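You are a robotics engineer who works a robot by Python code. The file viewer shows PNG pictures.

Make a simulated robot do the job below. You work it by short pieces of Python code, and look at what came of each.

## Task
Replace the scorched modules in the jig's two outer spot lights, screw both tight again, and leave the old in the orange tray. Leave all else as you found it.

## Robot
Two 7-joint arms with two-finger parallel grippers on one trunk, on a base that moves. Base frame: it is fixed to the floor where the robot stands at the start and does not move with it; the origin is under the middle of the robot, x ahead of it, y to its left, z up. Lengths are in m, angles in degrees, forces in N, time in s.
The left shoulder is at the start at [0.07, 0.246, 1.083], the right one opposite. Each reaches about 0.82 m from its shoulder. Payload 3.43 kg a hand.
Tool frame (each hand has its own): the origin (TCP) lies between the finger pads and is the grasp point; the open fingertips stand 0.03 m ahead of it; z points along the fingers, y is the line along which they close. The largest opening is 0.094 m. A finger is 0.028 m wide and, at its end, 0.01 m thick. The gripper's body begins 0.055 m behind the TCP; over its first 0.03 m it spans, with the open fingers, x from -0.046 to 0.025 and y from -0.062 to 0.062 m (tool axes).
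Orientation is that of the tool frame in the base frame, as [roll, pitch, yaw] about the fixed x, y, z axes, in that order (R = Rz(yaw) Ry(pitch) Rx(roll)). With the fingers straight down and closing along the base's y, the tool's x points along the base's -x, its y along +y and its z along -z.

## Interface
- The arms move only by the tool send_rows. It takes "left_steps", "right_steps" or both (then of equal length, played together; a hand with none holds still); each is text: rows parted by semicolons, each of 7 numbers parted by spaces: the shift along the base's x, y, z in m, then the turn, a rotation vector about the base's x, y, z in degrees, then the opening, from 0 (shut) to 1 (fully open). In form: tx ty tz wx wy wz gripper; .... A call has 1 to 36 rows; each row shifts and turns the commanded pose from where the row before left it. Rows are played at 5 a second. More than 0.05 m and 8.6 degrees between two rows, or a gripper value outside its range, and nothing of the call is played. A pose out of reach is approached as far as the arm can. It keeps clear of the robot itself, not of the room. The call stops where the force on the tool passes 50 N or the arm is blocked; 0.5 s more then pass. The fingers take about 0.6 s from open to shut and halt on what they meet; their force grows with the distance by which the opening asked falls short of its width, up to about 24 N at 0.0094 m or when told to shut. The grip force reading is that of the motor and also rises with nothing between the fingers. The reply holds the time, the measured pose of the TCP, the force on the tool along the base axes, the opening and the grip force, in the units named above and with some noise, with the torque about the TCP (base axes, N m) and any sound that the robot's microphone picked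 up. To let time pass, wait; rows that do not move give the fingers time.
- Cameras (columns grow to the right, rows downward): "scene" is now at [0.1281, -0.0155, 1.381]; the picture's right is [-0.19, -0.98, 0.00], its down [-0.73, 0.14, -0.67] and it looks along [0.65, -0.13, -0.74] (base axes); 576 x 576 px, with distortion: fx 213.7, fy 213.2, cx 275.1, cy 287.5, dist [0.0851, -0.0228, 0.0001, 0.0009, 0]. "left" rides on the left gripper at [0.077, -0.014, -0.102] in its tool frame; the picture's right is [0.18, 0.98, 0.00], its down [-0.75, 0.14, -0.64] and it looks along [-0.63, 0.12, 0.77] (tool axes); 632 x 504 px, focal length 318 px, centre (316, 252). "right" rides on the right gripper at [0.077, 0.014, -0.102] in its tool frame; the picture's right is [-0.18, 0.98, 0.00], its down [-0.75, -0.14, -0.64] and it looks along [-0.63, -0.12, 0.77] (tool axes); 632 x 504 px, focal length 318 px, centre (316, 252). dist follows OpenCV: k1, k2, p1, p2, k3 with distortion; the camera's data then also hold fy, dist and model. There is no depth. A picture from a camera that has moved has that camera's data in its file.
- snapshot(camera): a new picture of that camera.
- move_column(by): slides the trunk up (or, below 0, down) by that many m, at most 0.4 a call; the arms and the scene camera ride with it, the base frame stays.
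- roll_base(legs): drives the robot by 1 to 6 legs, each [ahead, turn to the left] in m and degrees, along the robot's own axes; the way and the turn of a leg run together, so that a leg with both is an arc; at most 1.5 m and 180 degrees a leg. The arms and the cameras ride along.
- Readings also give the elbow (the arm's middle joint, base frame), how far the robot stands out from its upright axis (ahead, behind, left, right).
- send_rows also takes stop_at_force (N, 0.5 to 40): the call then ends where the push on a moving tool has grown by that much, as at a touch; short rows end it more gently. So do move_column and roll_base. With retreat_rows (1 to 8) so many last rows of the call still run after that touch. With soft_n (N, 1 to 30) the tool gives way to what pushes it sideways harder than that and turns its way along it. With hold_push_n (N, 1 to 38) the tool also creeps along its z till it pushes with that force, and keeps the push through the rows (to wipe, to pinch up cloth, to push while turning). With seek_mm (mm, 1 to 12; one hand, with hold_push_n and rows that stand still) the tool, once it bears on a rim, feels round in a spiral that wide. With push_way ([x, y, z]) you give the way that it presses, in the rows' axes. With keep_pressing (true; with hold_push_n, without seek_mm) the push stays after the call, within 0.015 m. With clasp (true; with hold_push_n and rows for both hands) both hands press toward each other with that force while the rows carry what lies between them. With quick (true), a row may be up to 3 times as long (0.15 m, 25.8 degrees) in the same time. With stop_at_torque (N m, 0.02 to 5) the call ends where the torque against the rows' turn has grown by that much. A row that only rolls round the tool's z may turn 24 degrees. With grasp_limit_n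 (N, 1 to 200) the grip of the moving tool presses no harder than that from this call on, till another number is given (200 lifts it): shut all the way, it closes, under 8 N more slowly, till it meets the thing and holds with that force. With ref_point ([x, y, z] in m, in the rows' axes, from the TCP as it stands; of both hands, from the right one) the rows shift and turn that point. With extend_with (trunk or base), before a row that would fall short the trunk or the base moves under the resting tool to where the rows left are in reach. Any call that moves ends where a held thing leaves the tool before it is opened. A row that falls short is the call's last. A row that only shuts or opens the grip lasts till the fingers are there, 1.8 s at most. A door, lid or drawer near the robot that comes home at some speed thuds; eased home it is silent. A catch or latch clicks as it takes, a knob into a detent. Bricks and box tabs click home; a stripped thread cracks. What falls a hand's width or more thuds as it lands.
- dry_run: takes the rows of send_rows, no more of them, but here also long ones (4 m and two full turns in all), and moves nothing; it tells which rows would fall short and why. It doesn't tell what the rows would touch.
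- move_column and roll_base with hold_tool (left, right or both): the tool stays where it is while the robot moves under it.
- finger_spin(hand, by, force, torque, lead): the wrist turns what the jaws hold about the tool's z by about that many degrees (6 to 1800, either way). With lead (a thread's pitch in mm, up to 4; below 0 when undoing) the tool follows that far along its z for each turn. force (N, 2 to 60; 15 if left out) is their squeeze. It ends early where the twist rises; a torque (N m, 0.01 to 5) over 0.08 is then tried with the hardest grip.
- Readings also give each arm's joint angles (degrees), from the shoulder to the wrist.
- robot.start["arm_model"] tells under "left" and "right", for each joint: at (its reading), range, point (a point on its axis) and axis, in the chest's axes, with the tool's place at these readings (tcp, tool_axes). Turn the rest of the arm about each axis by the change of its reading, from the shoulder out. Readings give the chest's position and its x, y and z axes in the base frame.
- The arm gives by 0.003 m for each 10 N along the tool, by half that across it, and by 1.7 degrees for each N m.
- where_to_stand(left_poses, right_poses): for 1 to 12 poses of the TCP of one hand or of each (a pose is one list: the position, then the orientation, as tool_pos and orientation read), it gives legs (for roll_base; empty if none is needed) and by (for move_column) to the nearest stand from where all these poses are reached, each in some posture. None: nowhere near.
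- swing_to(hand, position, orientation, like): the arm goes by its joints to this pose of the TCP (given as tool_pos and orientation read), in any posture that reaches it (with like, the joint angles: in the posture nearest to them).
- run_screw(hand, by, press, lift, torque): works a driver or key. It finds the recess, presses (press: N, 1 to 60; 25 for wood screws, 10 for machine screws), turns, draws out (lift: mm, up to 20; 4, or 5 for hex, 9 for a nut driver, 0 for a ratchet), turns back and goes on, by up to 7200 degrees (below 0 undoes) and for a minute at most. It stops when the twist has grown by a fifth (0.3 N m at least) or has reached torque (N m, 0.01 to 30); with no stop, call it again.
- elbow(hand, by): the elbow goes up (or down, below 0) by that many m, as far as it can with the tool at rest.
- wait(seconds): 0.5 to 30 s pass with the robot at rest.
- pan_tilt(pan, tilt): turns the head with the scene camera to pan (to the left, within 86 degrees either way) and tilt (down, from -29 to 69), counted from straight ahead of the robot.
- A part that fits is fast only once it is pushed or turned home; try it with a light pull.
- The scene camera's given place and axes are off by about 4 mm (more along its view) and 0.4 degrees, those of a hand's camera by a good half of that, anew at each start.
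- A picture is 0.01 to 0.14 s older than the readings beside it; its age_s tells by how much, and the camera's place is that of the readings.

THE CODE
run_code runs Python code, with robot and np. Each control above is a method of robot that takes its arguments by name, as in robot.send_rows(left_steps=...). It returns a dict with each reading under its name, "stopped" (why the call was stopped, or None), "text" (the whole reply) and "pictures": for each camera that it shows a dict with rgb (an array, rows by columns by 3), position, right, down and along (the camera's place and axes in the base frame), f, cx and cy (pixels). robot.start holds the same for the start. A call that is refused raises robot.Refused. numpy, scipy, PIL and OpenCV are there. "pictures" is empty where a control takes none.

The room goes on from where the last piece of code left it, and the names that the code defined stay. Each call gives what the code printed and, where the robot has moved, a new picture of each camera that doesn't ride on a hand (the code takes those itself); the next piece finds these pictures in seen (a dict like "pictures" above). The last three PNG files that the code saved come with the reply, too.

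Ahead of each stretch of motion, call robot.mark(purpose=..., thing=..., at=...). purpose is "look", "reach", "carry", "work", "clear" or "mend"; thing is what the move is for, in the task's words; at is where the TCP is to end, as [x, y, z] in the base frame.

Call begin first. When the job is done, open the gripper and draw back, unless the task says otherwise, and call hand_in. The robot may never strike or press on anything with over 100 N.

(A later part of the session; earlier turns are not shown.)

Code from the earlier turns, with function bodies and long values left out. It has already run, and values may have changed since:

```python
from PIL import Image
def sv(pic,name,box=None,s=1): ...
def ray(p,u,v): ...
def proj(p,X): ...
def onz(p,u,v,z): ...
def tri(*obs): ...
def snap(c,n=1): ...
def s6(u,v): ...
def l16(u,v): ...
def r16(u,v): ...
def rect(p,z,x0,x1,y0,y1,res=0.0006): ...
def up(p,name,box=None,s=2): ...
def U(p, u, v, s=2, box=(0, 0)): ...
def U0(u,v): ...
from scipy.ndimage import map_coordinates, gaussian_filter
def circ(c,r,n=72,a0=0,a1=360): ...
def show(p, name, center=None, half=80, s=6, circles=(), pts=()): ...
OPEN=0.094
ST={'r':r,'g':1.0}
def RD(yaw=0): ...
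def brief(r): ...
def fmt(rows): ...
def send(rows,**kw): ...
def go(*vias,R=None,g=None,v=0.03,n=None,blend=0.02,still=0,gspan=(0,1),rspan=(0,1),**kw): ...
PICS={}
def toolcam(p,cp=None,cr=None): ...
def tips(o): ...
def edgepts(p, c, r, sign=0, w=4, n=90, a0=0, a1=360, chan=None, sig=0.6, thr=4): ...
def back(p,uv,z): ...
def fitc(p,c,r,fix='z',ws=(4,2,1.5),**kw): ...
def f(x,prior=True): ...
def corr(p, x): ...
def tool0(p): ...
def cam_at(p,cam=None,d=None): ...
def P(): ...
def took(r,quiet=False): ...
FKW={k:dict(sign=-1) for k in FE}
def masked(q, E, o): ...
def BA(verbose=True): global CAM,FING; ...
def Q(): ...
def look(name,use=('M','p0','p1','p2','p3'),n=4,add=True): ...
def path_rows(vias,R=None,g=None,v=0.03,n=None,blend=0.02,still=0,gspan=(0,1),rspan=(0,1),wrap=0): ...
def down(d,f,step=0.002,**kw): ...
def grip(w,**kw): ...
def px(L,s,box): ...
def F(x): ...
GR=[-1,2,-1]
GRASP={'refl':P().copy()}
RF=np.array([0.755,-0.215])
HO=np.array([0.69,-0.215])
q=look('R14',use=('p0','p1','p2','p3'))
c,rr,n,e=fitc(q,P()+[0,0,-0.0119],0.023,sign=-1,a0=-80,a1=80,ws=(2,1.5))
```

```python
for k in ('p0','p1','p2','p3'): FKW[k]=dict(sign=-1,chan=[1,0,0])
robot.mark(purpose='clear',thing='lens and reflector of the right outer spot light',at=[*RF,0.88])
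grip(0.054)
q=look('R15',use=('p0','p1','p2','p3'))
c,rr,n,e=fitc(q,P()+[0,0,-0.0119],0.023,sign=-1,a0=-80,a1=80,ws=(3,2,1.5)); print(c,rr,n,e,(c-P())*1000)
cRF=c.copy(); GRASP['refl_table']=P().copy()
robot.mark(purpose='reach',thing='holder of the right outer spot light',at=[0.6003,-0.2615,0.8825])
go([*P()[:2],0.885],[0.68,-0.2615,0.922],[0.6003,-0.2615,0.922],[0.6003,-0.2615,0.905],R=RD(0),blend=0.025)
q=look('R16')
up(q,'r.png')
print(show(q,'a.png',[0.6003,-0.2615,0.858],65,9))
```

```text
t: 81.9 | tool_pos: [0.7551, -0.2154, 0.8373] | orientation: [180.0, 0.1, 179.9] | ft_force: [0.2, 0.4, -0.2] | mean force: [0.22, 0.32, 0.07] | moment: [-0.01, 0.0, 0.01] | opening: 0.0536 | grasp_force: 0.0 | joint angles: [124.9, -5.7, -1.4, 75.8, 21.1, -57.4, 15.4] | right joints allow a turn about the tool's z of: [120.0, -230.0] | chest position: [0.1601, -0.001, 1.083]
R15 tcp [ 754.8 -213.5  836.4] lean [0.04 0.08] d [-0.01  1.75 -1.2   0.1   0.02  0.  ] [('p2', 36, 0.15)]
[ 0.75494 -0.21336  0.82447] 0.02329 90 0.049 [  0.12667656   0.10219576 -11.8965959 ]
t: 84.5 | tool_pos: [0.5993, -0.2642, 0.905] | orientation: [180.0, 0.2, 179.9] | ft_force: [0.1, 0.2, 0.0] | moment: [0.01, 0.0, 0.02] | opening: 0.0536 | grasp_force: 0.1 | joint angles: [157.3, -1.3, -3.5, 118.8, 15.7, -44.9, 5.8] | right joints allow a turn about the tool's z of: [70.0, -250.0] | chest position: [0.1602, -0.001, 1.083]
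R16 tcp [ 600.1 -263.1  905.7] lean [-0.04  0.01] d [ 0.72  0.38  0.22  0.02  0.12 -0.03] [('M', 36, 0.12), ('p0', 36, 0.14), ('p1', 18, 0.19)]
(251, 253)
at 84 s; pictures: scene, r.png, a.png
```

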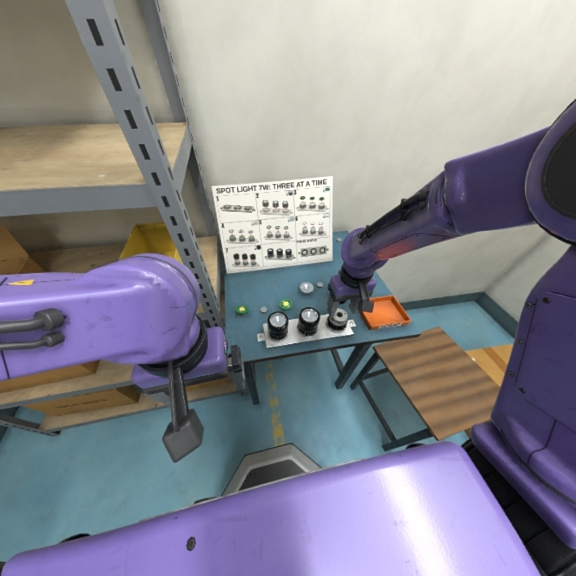

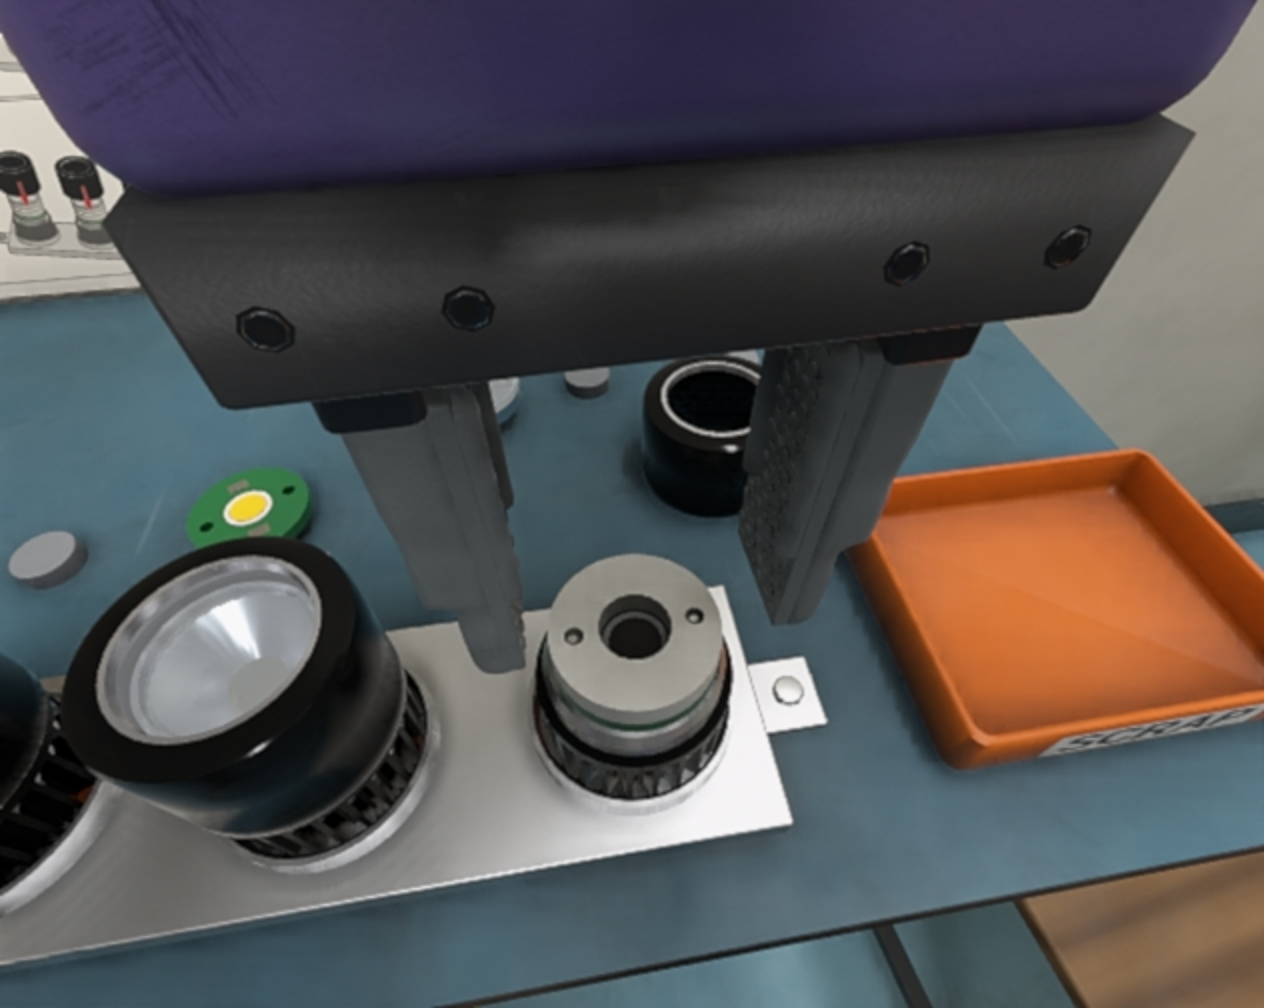

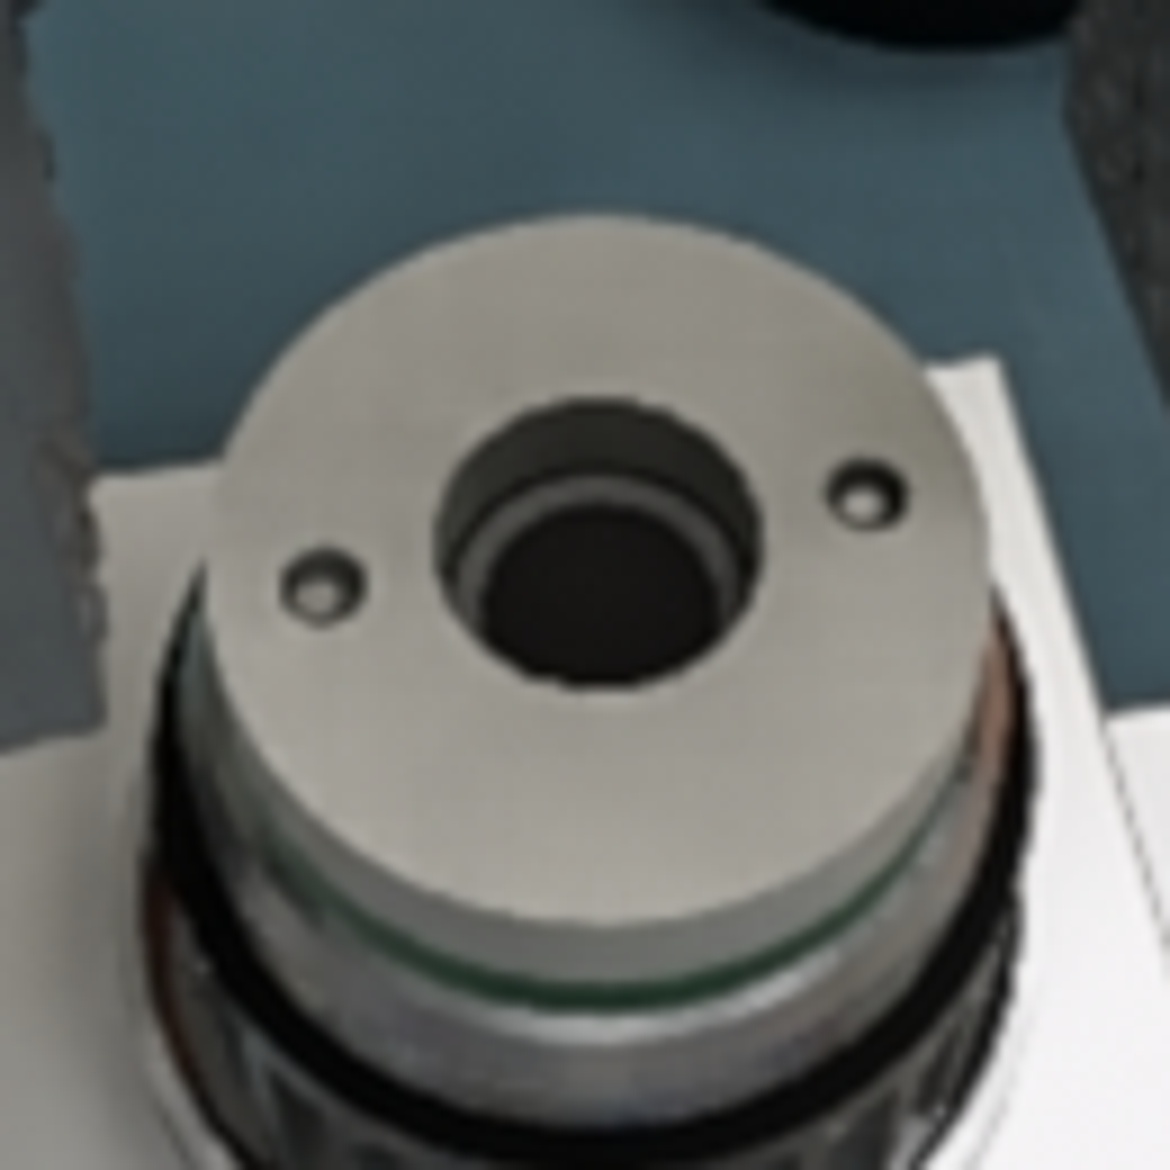

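```python
BA(); q=cam_at(PICS['R16']); ST['tcp']=q['t']; ST['Rt']=q['Rt']; print(q['t'])
cH,rr,n,e=fitc(q,[0.6003,-0.2615,0.863],0.022,fix='r',sign=-1,chan=[1,0,0],ws=(3,2,1.5)); print('holder',cH,rr,n,e)
print('bore',fitc(q,cH,0.0093,sign=1,ws=(2,1.5)))
def holes(q,c,ang=90,rp=0.0155,rh=0.0024,chan=None,ws=(2.5,1.5,1.2)):
    out=[]
    for a in (ang,ang+180):
        h0=np.array(c)+rp*np.array([np.cos(np.radians(a)),np.sin(np.radians(a)),0])
        h,r_,n,e=fitc(q,h0,rh,sign=1,ws=ws,n=40,chan=chan,sig=0.4); out.append(h); print('  hole',h,r_,n,e)
    d=out[0]-out[1]; m=(out[0]+out[1])/2; an=np.degrees(np.arctan2(d[1],d[0]))
    print('  mid',(m*1000).round(2),'span',round(np.linalg.norm(d)*1000,2),'angle',round(an,2)); return m,an
holes(q,cH)
```

```text
cam [ 0.92  2.05  0.91 -0.02  0.15 -0.3   0.75 -0.16  0.8 ] sd [0.41 0.27 0.58 0.05 0.08 0.12 0.3  0.15 0.21] cost 91.3 1412
R [ 600.52 -260.84  883.44   22.06]
M [ 602.61 -170.73  883.39   22.05]
p1 [ 769.8  -270.17  809.39   10.86]
p2 [ 767.98 -344.86  809.4    10.85]
p3 [ 766.05 -419.42  809.36   10.86]
p0 [700.22 -53.58 809.38  10.86]
Ra [ 600.41 -261.6   884.06   22.06]
R0 [ 0.58  1.05  0.56  0.04 -0.06 -0.04]
R1 [ 0.11 -0.02 -0.03 -0.06 -0.01  0.05]
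R10 [ 0.03  0.02 -0.09 -0.    0.02  0.02]
R11 [-0.08 -0.64  0.34 -0.02  0.02  0.  ]
R12 [-0.2  -0.26 -0.43 -0.02 -0.02 -0.  ]
R13 [-0.04  0.15  0.17  0.01  0.01  0.01]
R15 [-0.02  0.75 -0.93  0.1   0.02  0.  ]
R16 [ 0.78  0.26  0.24  0.02  0.04 -0.04]
R2 [-0.8  -0.2   0.11  0.03  0.01 -0.03]
R3 [ 0.37 -0.34 -0.12  0.01 -0.18 -0.02]
R4 [-0.24 -0.12  0.01  0.01  0.01  0.02]
R6 [ 0.37  0.54 -0.1   0.   -0.03 -0.03]
R7 [-1.46 -0.23 -0.64  0.    0.05 -0.03]
R8 [ 0.1   0.06  0.28  0.   -0.03  0.01]
R9 [ 0.06  0.11  0.37  0.   -0.03  0.01]
[ 0.6001556  -0.26319177  0.90571485]
holder [ 0.60049 -0.26199  0.86391] 0.022 75 0.048
bore (array([ 0.6005 , -0.26198,  0.86391]), 0.00914, 90, 0.049)
  hole [ 0.6003  -0.24649  0.86391] 0.00237 40 0.041
  hole [ 0.60048 -0.27736  0.86391] 0.0023 40 0.051
  mid [ 600.39 -261.92  863.91] span 30.87 angle 90.33
at 84 s; pictures: none, as the robot has not moved
```

```python
go([cH[0],cH[1],0.8833],R=RD(0),g=0.052/OPEN,v=0.01)
q=look('R17')
c,rr,n,e=fitc(q,cH,0.022,fix='r',sign=-1,chan=[1,0,0],ws=(2,1.5)); d=c-P(); print(c,n,e,d*1000)
assert abs(d[0])<0.0015 and abs(d[1])<0.0015 and abs(d[2]+0.0194)<0.0015
send([[d[0],d[1],0,0,0,0,ST['g']],[0,0,0,0,0,0,0]],grasp_limit_n=7)
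q=look('R18'); GRASP['holder']=P().copy()
c,rr,n,e=fitc(q,cH,0.00914,sign=1,ws=(2,1.5)); print(c,rr,n,e,(c-P())*1000); holes(q,c)
robot.mark(purpose='carry',thing='holder of the right outer spot light',at=[*HO,0.831])
send([[0,0,0,0,0,0,0]]+path_rows([P()+[0,0,0.03]],v=0.007),grasp_limit_n=12)
q=look('R19')
c,rr,n,e=fitc(q,P()+cH-GRASP['holder'],0.00914,sign=1,ws=(2,1.5)); print(c,rr,n,e,(c-P())*1000); holes(q,c)
print(show(q,'a.png',[0.6003,-0.2615,0.875],90,6))
```

```text
t: 85.4 | tool_pos: [0.601, -0.2626, 0.8827] | orientation: [180.0, 0.1, 179.9] | ft_force: [-0.2, 0.3, 0.1] | moment: [0.02, -0.01, 0.0] | opening: 0.0536 | grasp_force: 0.0 | joint angles: [153.8, -1.1, -3.3, 118.6, 14.8, -41.0, 4.7] | right joints allow a turn about the tool's z of: [70.0, -240.0] | chest position: [0.1602, -0.0011, 1.083]
R17 tcp [ 600.9 -262.6  883.7] lean [0.03 0.  ] d [-0.23 -0.1   0.71 -0.01  0.03  0.04] [('M', 36, 0.1), ('p0', 16, 0.15)]
[ 0.60053 -0.26203  0.86365] 76 0.042 [ -0.35924474   0.58596496 -20.02638153]
t: 86.9 | tool_pos: [0.5996, -0.2614, 0.8837] | orientation: [180.0, 0.1, 179.9] | ft_force: [-0.2, 0.7, 0.7] | moment: [-0.01, 0.02, -0.01] | opening: 0.0434 | grasp_force: 4.8 | joint angles: [153.8, -1.2, -3.2, 118.7, 14.8, -40.8, 4.7] | right joints allow a turn about the tool's z of: [70.0, -240.0] | chest position: [0.1601, -0.001, 1.083]
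R18 tcp [ 600.1 -261.6  883.2] lean [0.04 0.01] d [ 0.2  -0.99 -0.7   0.01 -0.03  0.01] [('M', 36, 0.09), ('p0', 17, 0.1)]
[ 0.59958 -0.26139  0.86391] 0.00917 90 0.051 [ -0.49359533   0.16898861 -19.33406995]
  hole [ 0.59945 -0.24595  0.86391] 0.0024 40 0.044
  hole [ 0.59959 -0.27689  0.86391] 0.00237 40 0.047
  mid [ 599.52 -261.42  863.91] span 30.94 angle 90.26
t: 88.7 | tool_pos: [0.6013, -0.2621, 0.9137] | orientation: [180.0, 0.2, 179.9] | ft_force: [-0.7, 0.5, -0.2] | moment: [-0.02, -0.01, 0.01] | opening: 0.043 | grasp_force: 11.2 | joint angles: [158.4, -1.4, -3.3, 118.6, 15.9, -46.3, 6.6] | right joints allow a turn about the tool's z of: [70.0, -250.0] | chest position: [0.16, -0.001, 1.083]
R19 tcp [ 600.4 -261.5  913.5] lean [ 0.07 -0.03] d [-0.54  0.86  0.26  0.02  0.07  0.02] [('M', 36, 0.08), ('p0', 36, 0.16), ('p1', 29, 0.13)]
[ 0.59993 -0.26137  0.89419] 0.00925 89 0.045 [ -0.5165433    0.16256006 -19.33627122]
  hole [ 0.59987 -0.24594  0.89419] 0.00241 40 0.014
  hole [ 0.60007 -0.27687  0.89419] 0.00233 40 0.006
  mid [ 599.97 -261.4   894.19] span 30.93 angle 90.37
(229, 219)
at 89 s; pictures: scene, a.png
```

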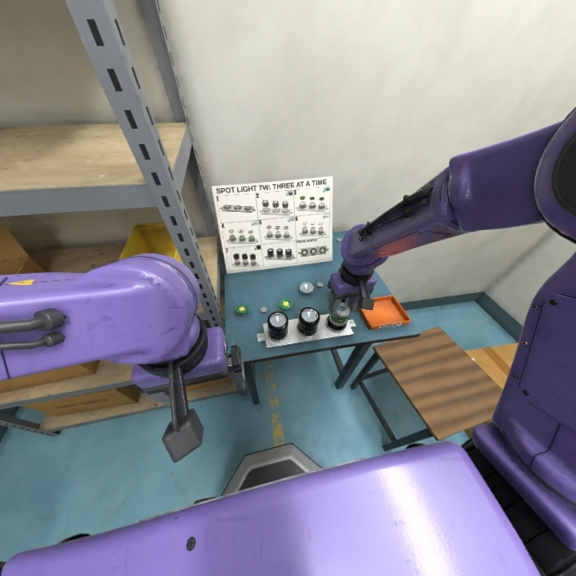

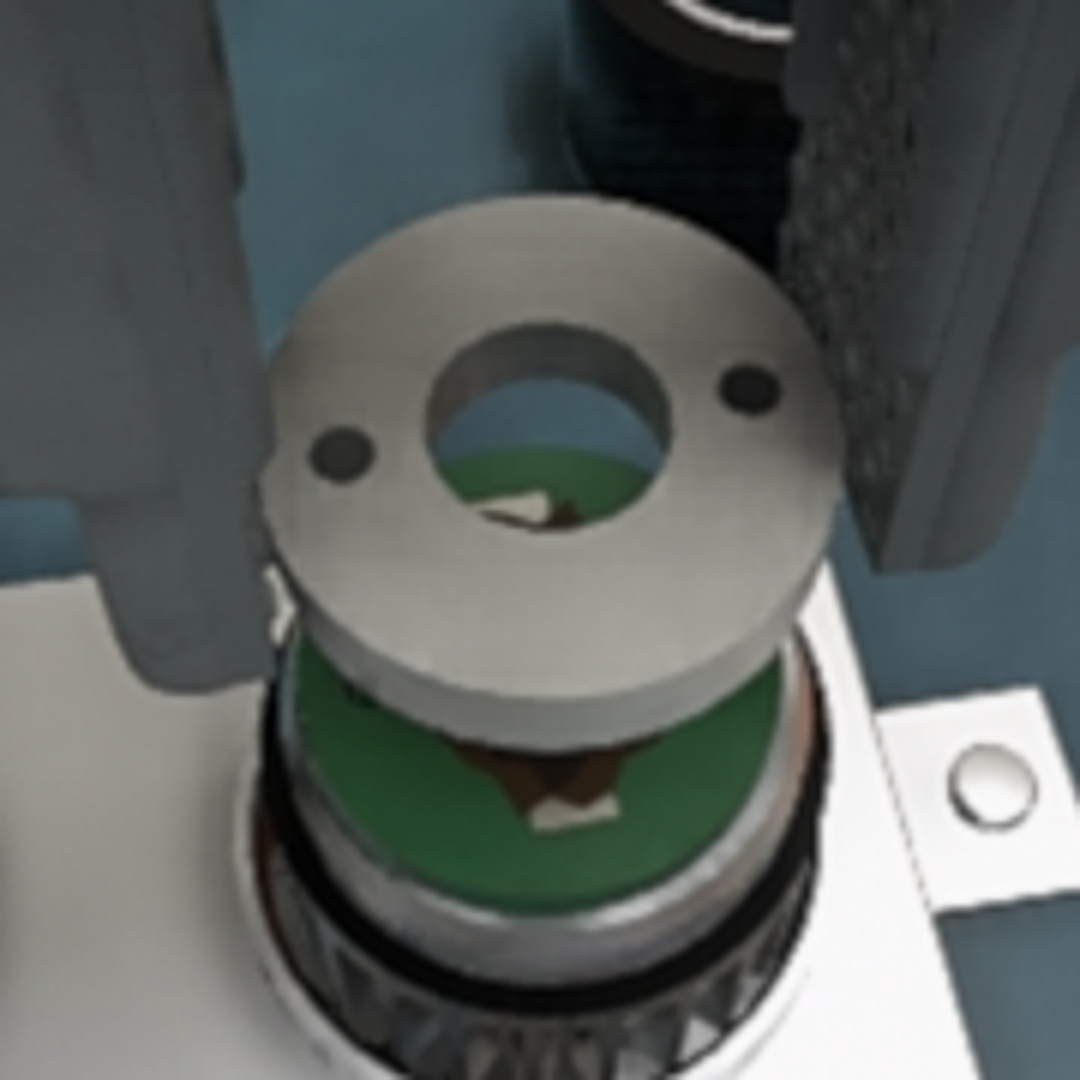

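```python
go([0.665,-0.25,0.916],[*HO,0.88],[*HO,0.835],R=RD(0),blend=0.025)
down(0.010,2,step=0.0015)
assert ST['r']['stopped']
robot.mark(purpose='clear',thing='holder of the right outer spot light',at=[*HO,0.88])
grip(0.053)
q=look('R20',use=('p0','p1','p2','p3'))
c,rr,n,e=fitc(q,P()+[-0.0005,0,-0.01933],0.00914,sign=1,ws=(2,1.5)); print(c,rr,n,e,(c-P())*1000); holes(q,c)
cHO=c.copy(); GRASP['holder_table']=P().copy()
up(q,'r.png')
robot.mark(purpose='reach',thing='scorched module of the right outer spot light',at=[0.6003,-0.2615,0.876])
go([*P()[:2],0.885],[0.66,-0.2615,0.912],[0.6002,-0.2615,0.912],[0.6002,-0.2615,0.898],R=RD(0),blend=0.025)
q=look('R21')
print(show(q,'a.png',[0.6003,-0.2615,0.853],65,9))
```

```text
t: 90.7 | tool_pos: [0.6876, -0.2146, 0.834] | orientation: [180.0, 0.1, 179.9] | ft_force: [-0.6, 0.2, 0.2] | moment: [-0.02, 0.01, 0.01] | opening: 0.043 | grasp_force: 10.8 | joint angles: [134.8, -5.7, 0.5, 95.6, 17.6, -45.5, 11.8] | right joints allow a turn about the tool's z of: [70.0, -240.0] | chest position: [0.16, -0.0009, 1.083]
t: 92.4 | tool_pos: [0.6908, -0.2151, 0.8298] | orientation: [180.0, 0.2, 179.9] | ft_force: [0.1, 0.1, 1.0] | moment: [0.0, -0.01, 0.0] | opening: 0.043 | grasp_force: 11.2 | joint angles: [134.1, -5.7, 0.5, 95.2, 17.5, -45.1, 11.7] | right joints allow a turn about the tool's z of: [70.0, -240.0] | chest position: [0.16, -0.001, 1.083] | stopped in row 6 (right hand): the force on the tool changed by as much as was asked; the commanded pose now lies on the row's line, as far along as the tool got
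t: 92.9 | tool_pos: [0.6909, -0.2151, 0.8296] | orientation: [180.0, 0.1, 179.9] | ft_force: [0.4, -0.6, 0.9] | mean force: [-0.12, 0.18, 0.37] | moment: [-0.02, -0.01, 0.02] | opening: 0.0531 | grasp_force: 0.0 | joint angles: [134.1, -5.7, 0.5, 95.2, 17.5, -45.1, 11.7] | right joints allow a turn about the tool's z of: [70.0, -240.0] | chest position: [0.1601, -0.001, 1.083]
R20 tcp [ 690.3 -214.4  830. ] lean [ 0.05 -0.03] d [0. 0. 0. 0. 0. 0.] []
[ 0.68985 -0.21432  0.81063] 0.00919 90 0.04 [ -0.44551506   0.12731736 -19.33041968]
  hole [ 0.68974 -0.19885  0.81063] 0.00238 40 0.042
  hole [ 0.68993 -0.22978  0.81063] 0.00234 40 0.003
  mid [ 689.83 -214.32  810.63] span 30.93 angle 90.35
t: 95.0 | tool_pos: [0.6004, -0.2624, 0.8969] | orientation: [179.9, -0.3, -180.0] | ft_force: [-0.7, -0.5, 0.2] | moment: [0.0, -0.01, 0.0] | opening: 0.0531 | grasp_force: 0.0 | joint angles: [156.0, -0.6, -3.0, 118.5, 14.4, -44.0, 6.6] | right joints allow a turn about the tool's z of: [80.0, -250.0] | chest position: [0.1605, -0.0011, 1.083]
R21 tcp [ 600.6 -262.   897.9] lean [-0.32  0.08] d [-0.39  0.12  0.51  0.01 -0.01 -0.01] [('M', 36, 0.1), ('p0', 29, 0.15)]
(253, 250)
at 95 s; pictures: scene, r.png, a.png
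```

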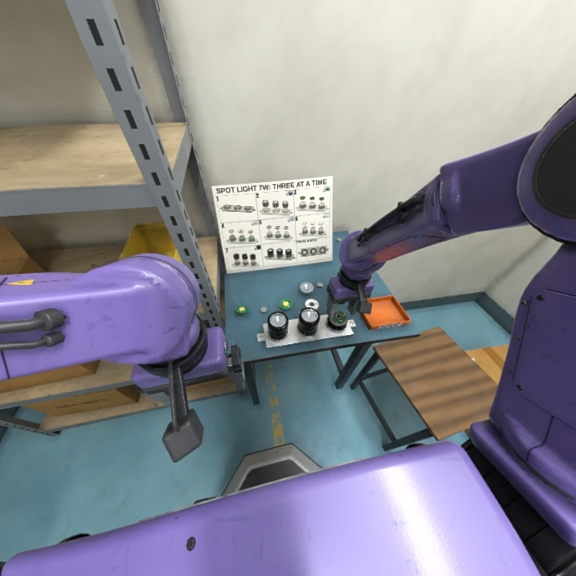

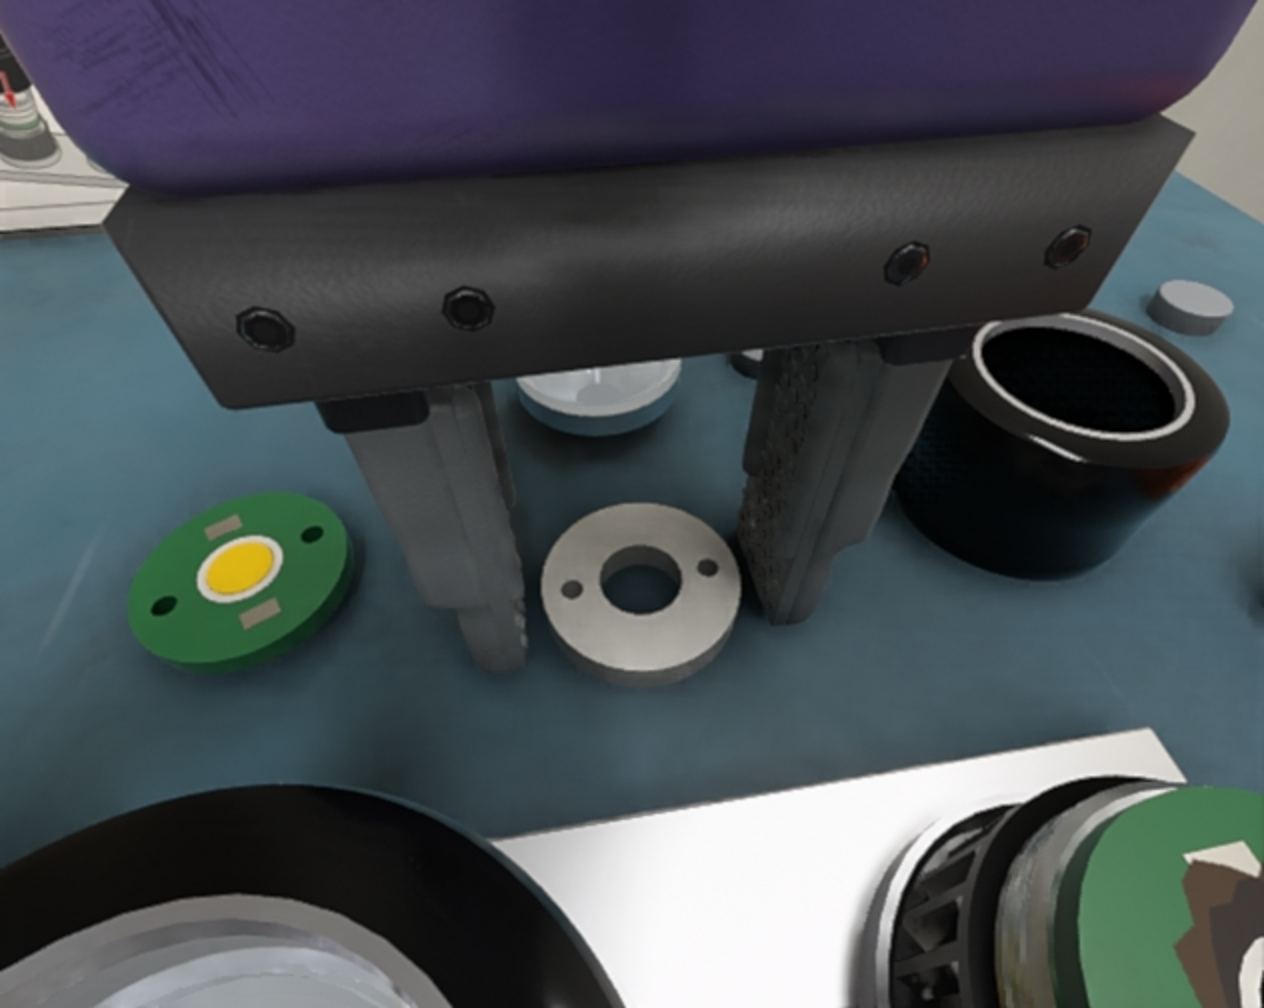

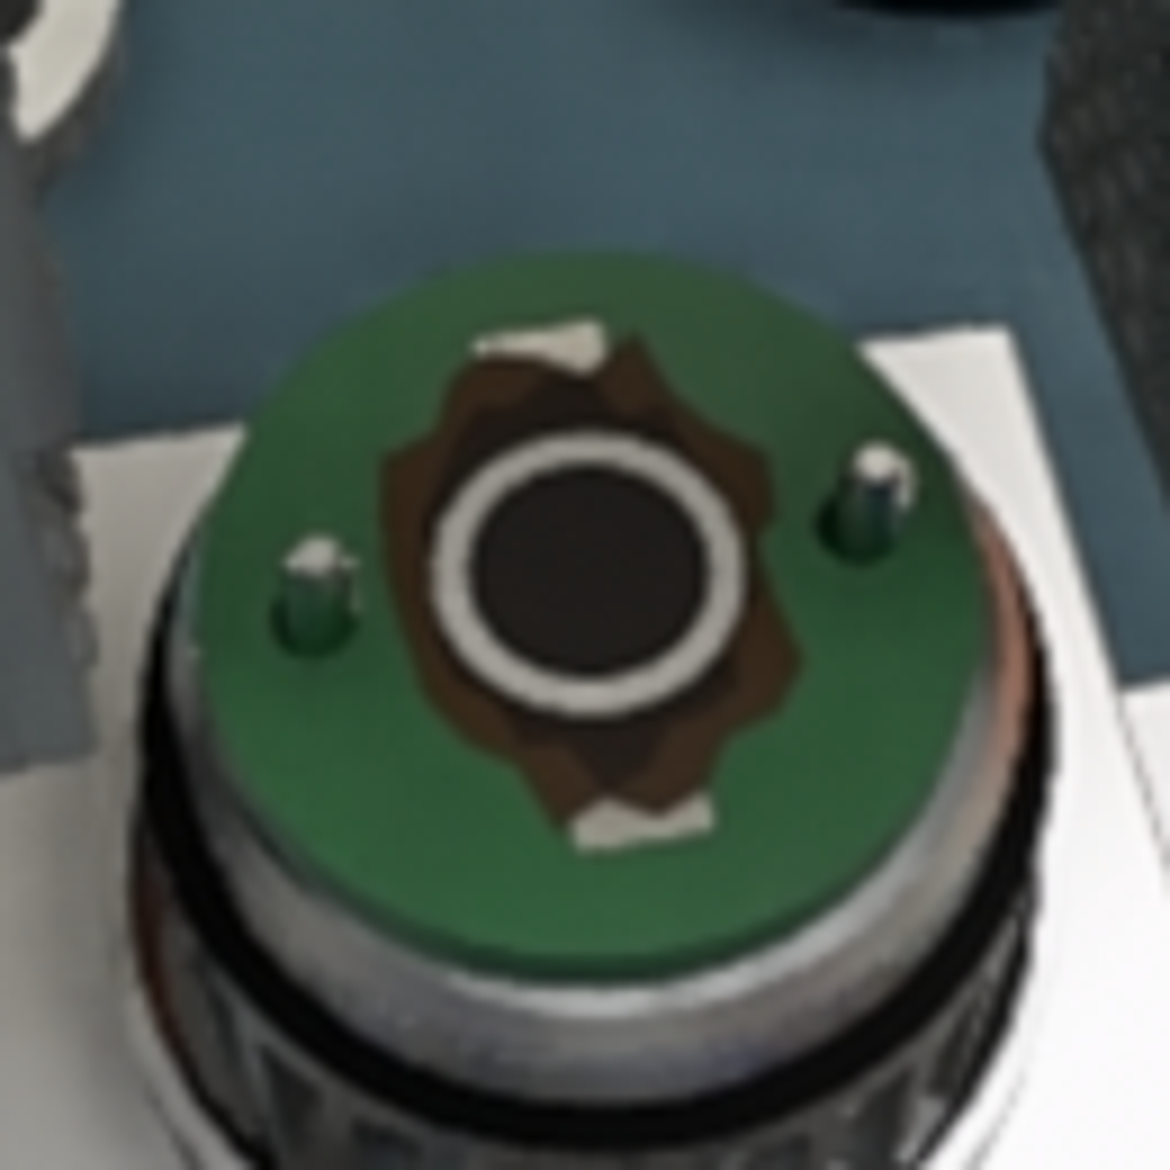

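```python
q21=q
cM,rr,n,e=fitc(q,[0.6002,-0.2615,0.855],0.022,fix='r',sign=-1,chan=GR,ws=(3,2,1.5)); print('old module',cM,n,e)
print('LED ring',fitc(q,cM+[0,0,0.001],0.0087,sign=-1,ws=(2,1.5)),fitc(q,cM+[0,0,0.001],0.0066,sign=1,ws=(2,1.5)))
Q20=cam_at(PICS['R20'])
c2,rr,n,e=fitc(Q20,[0.704,-0.129,0.814],0.022,fix='r',sign=-1,chan=[0,1,-1],ws=(5,3,2,1.5)); print('m2',c2,n,e)
holes(Q20,c2,ang=103,ws=(4,2.5,1.5))
show(Q20,'a.png',c2,65,9,[(c2,0.022),(c2-[0,0,.004],0.022),(c2-[0,0,.005],0.022),(c2-[0,0,.006],0.022)])
show(Q20,'b.png',cHO,65,9,[(cHO,0.022),(cHO-[0,0,.008],0.022),(cHO-[0,0,.009],0.022),(cHO-[0,0,.010],0.022)],pts=[Q20['t']+Q20['Rt']@[0.014,sy*0.0531/2,0.026] for sy in (1,-1)])
```

```text
old module [ 0.60046 -0.26116  0.8553 ] 85 0.112
LED ring (array([ 0.60035, -0.26107,  0.8563 ]), 0.00865, 90, 0.006) (array([ 0.60035, -0.26111,  0.8563 ]), 0.00676, 90, 0.007)
m2 [ 0.70485 -0.12885  0.8154 ] 90 0.054
  hole [ 0.70184 -0.11712  0.8154 ] 0.00344 10 0.079
Traceback (most recent call last):
  File "code28", line 9, in holes
    h,r_,n,e=fitc(q,h0,rh,sign=1,ws=ws,n=40,chan=chan,sig=0.4); out.append(h); print('  hole',h,r_,n,e)
             ~~~~^^^^^^^^^^^^^^^^^^^^^^^^^^^^^^^^^^^^^^^^^^^^^
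  File "code8", line 43, in fitc
    s=least_squares(f,[c[0],c[1],r if fix=='z' else c[2]],loss='cauchy',f_scale=0.15,x_scale=0.001)
  File "code8", line 42, in f
    cc,rr=un(x); return (np.linalg.norm(back(p,E,cc[2])[:,:2]-cc[:2],axis=1)-rr)*1000
                                        ~~~~^^^^^^^^^^^
  File "code8", line 34, in back
    d=((uv[:,0]-p['cx'])/p['f'])[:,None]*p['right']+((uv[:,1]-p['cy'])/p['f'])[:,None]*p['down']+p['along']
        ~~^^^^^
IndexError: too many indices for array: array is 1-dimensional, but 2 were indexed
at 95 s; pictures: none, as the robot has not moved
```

```python
def hole_angle(q,c,rp=0.0155):
    im=gaussian_filter(np.asarray(q['rgb']).astype(float)[:,:,1],1.0)
    uv=proj(q,circ(c,rp,360)); v=map_coordinates(im,[uv[:,1],uv[:,0]],order=1,mode='nearest')
    v=gaussian_filter(v[:180]+v[180:],4,mode='wrap'); return int(v.argmin())
a=hole_angle(Q20,c2); print(a); m2c,m2a=holes(Q20,c2,ang=a,chan=[0,1,0])
show(Q20,'a.png',c2,65,9,[(c2,0.022),(c2-[0,0,.004],0.022),(c2-[0,0,.005],0.022),(c2-[0,0,.006],0.022)])
show(Q20,'b.png',cHO,80,7,[(cHO,0.022),(cHO-[0,0,.008],0.022),(cHO-[0,0,.009],0.022),(cHO-[0,0,.010],0.022)],pts=[Q20['t']+Q20['Rt']@[0.014,sy*0.0531/2,0.026] for sy in (1,-1)])
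```

```text
117
  hole [ 0.69806 -0.11489  0.8154 ] 0.00235 40 0.043
  hole [ 0.71186 -0.14272  0.8154 ] 0.00235 40 0.002
  mid [ 704.96 -128.8   815.4 ] span 31.06 angle 116.38
at 95 s; pictures: a.png, b.png
```

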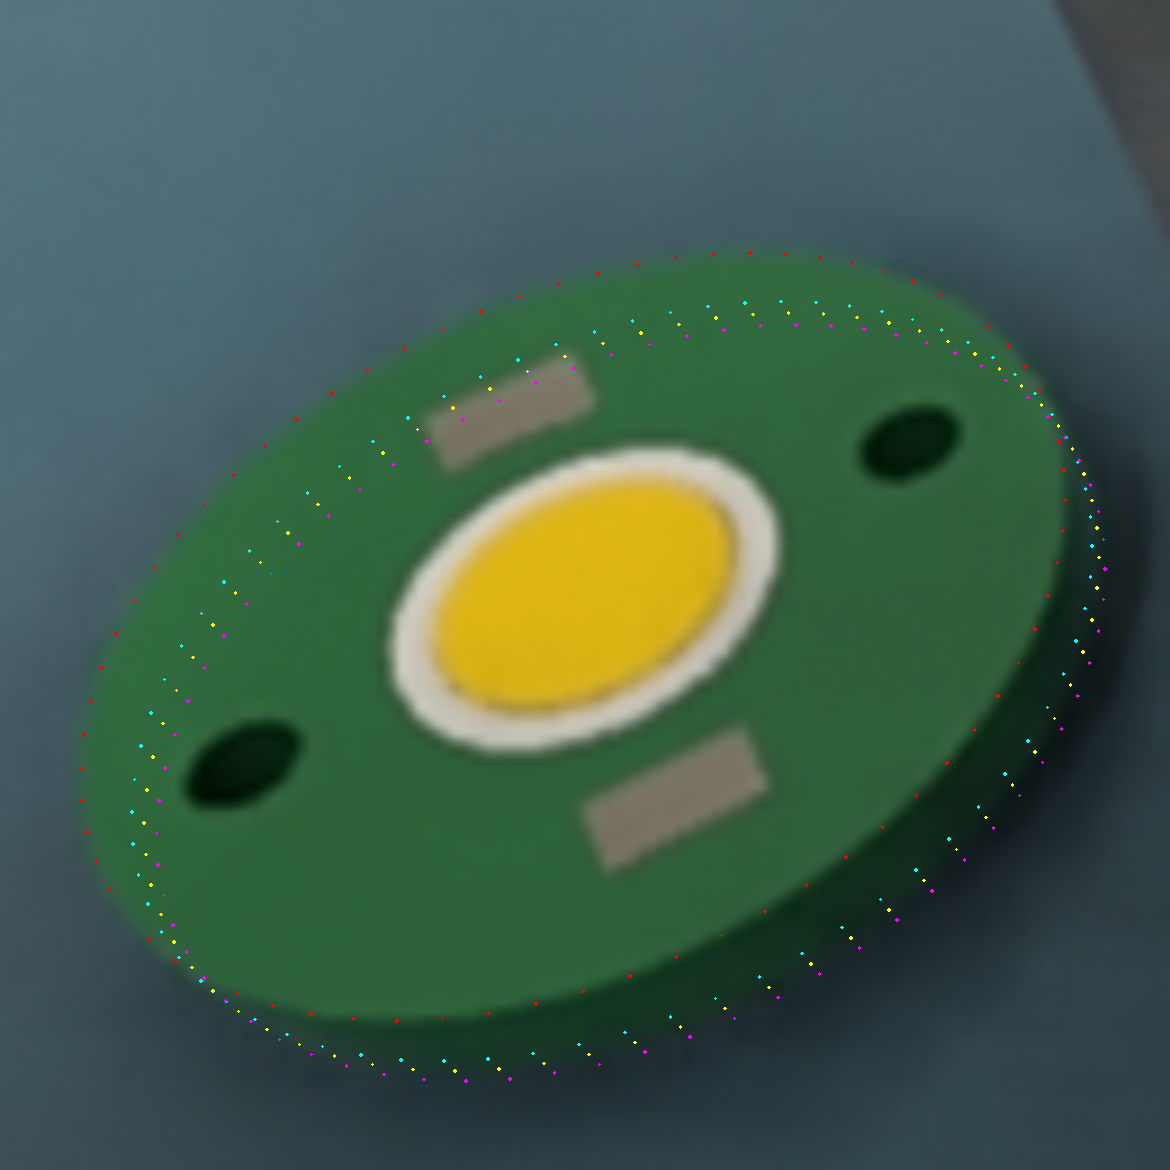

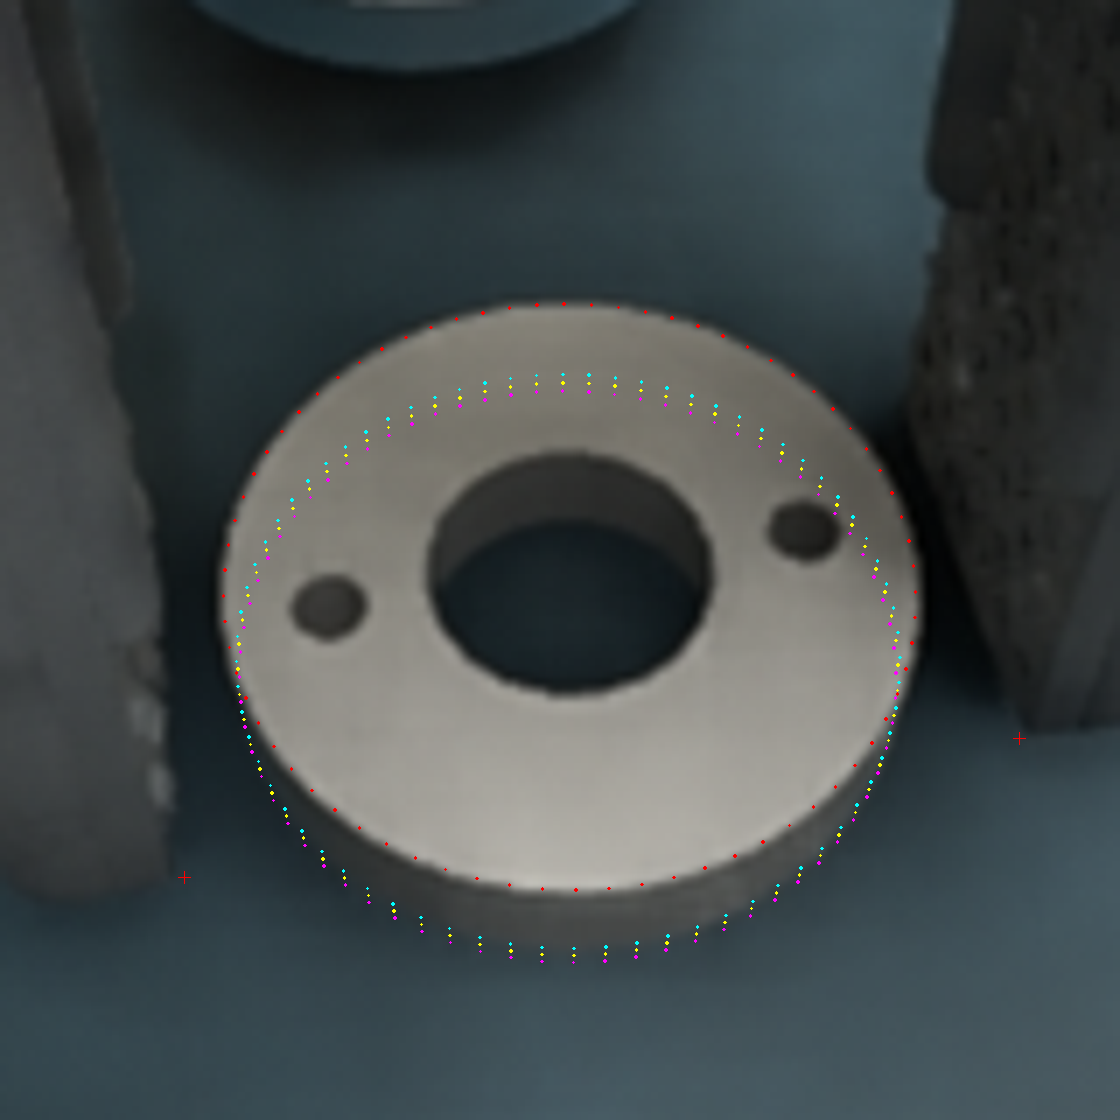

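```python
def led(q,c):  # module centre from its LED ring (about 1 mm over the board)
    cc,rr,n,e=fitc(q,np.array(c)+[0,0,0.001],0.00865,sign=-1,chan=[1,0,0],ws=(3,2,1.5)); print('  led',(cc*1000).round(2),rr,n,e,'from tcp',((cc-q['t'])*1000).round(2)); return cc-[0,0,0.001]
go([0.6004,-0.2611,0.8775],R=RD(0),v=0.01)
q=look('R22')
c=led(q,cM); d=c-P()
assert abs(d[0])<0.0015 and abs(d[1])<0.0015 and abs(d[2]+0.0222)<0.001
send([[d[0]*0.6,d[1]*0.8,0,0,0,0,ST['g']],[0,0,0,0,0,0,0]],grasp_limit_n=7)
q=look('R23'); GRASP['module']=P().copy(); c=led(q,cM)
assert ST['r']['right_opening']<0.045 and ST['r']['right_opening']>0.041
TR=np.array([0.612,-0.418])
robot.mark(purpose='carry',thing='scorched module to the orange tray',at=[0.612,-0.44,0.835])
send([[0,0,0,0,0,0,0]]+path_rows([P()+[0,0,0.03]],v=0.007),grasp_limit_n=11)
q=look('R24'); c=led(q,cM+P()-GRASP['module'])
print(show(q,'a.png',[0.6003,-0.2615,0.87],90,6))
```

```text
t: 95.9 | tool_pos: [0.6002, -0.2608, 0.8777] | orientation: [-180.0, 0.2, 180.0] | ft_force: [0.1, 0.2, -0.4] | moment: [0.03, -0.02, 0.0] | opening: 0.0531 | grasp_force: 0.1 | joint angles: [153.0, -0.6, -2.8, 118.8, 13.4, -39.6, 5.4] | right joints allow a turn about the tool's z of: [80.0, -240.0] | chest position: [0.1601, -0.0011, 1.083]
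R22 tcp [ 600.2 -261.1  877.9] lean [ 0.18 -0.  ] d [-0.28 -0.2  -0.03  0.   -0.05  0.02] [('M', 34, 0.11)]
  led [ 600.44 -261.26  856.3 ] 0.00864 90 0.003 from tcp [  0.25  -0.11 -21.56]
t: 97.2 | tool_pos: [0.6004, -0.2609, 0.8779] | orientation: [-180.0, 0.2, 180.0] | ft_force: [-0.3, 0.5, 0.4] | moment: [0.01, 0.01, 0.01] | opening: 0.0433 | grasp_force: 5.9 | joint angles: [153.1, -0.6, -2.8, 118.8, 13.4, -39.7, 5.4] | right joints allow a turn about the tool's z of: [80.0, -240.0] | chest position: [0.1601, -0.0011, 1.083]
R23 tcp [ 600.4 -261.3  878. ] lean [0.16 0.03] d [-0.24 -0.29 -0.06  0.01 -0.03  0.02] [('M', 34, 0.1)]
  led [ 600.47 -261.15  856.3 ] 0.00865 90 0.046 from tcp [  0.04   0.16 -21.73]
t: 99.2 | tool_pos: [0.5982, -0.2616, 0.9075] | orientation: [-180.0, 0.2, 180.0] | ft_force: [0.4, -1.3, 1.1] | moment: [-0.02, 0.0, -0.01] | opening: 0.0427 | grasp_force: 11.2 | joint angles: [157.8, -0.7, -2.9, 118.9, 14.5, -45.0, 7.2] | right joints allow a turn about the tool's z of: [80.0, -250.0] | chest position: [0.1601, -0.001, 1.083]
R24 tcp [ 599.7 -261.1  908. ] lean [ 0.17 -0.02] d [ 0.93 -0.06 -0.24  0.03  0.01 -0.02] [('M', 36, 0.08), ('p0', 36, 0.14), ('p1', 21, 0.17)]
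  led [ 599.77 -260.89  886.31] 0.00866 90 0.006 from tcp [  0.05   0.23 -21.73]
(230, 217)
at 99 s; pictures: scene, a.png
```

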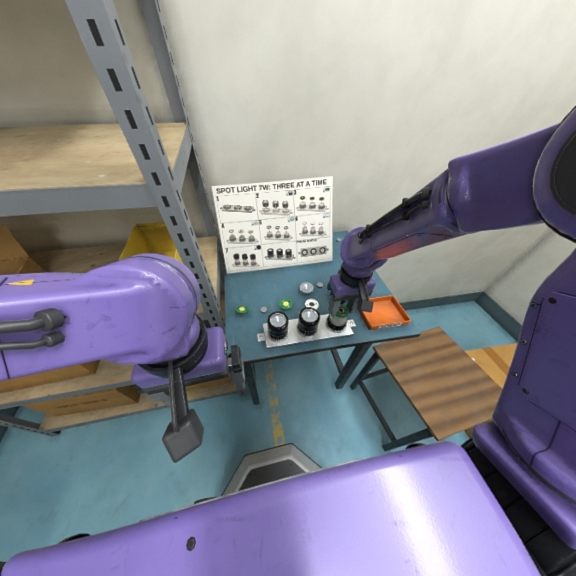

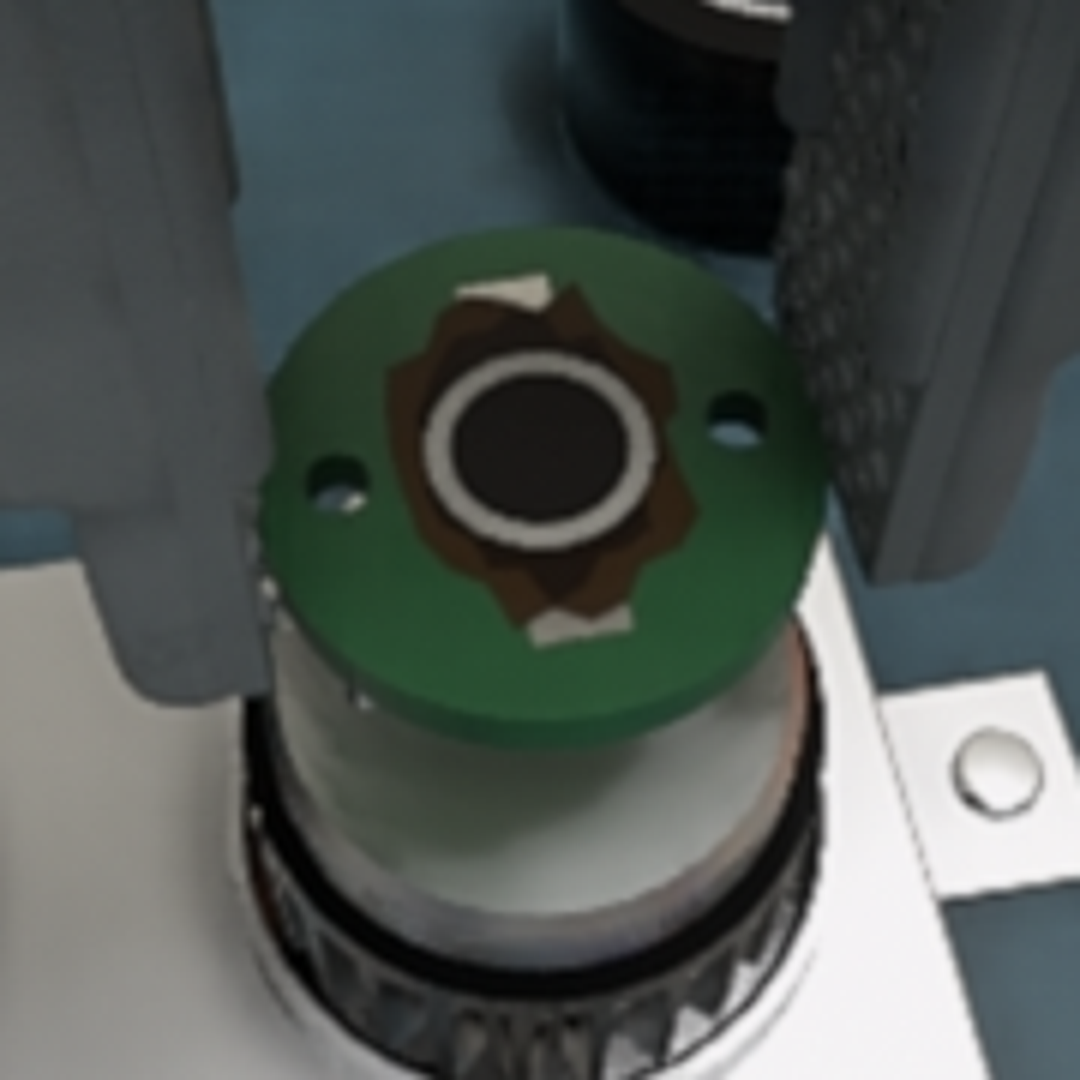

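```python
a=hole_angle(q,c); print(a); 
print('neck',fitc(q,[0.6004,-0.2612,0.8505],0.0235,sign=0,a0=110,a1=250,ws=(2,1.5)))
Q1=cam_at(PICS['R1']);Q2=cam_at(PICS['R2']);Q10=cam_at(PICS['R10']);Q16=cam_at(PICS['R16']);Q7=cam_at(PICS['R7'])
print('rim far right',tri(U(Q1,858,637),U(Q10,1119,485),U(Q16,1143,452)))
print('rim near left',tri(U(Q1,677,875),U(Q10,955,766),U(Q16,975,744)))
A=np.hstack([rect(Q1,z,0.55,0.68,-0.49,-0.34,0.00025) for z in (0.829,0.804)])
B=np.hstack([rect(Q10,z,0.55,0.68,-0.49,-0.34,0.00025) for z in (0.829,0.804)])
Image.fromarray(np.vstack([A,B])).save('a.png')
```

```text
92
neck (array([ 0.60058, -0.26088,  0.8505 ]), 0.02323, 77, 0.049)
rim far right (array([ 0.6612, -0.4784,  0.8249]), [0.0003, 0.0004, 0.0002])
rim near left (array([ 0.5676, -0.3543,  0.8229]), [0.0008, 0.0007, 0.0006])
at 99 s; pictures: a.png
```

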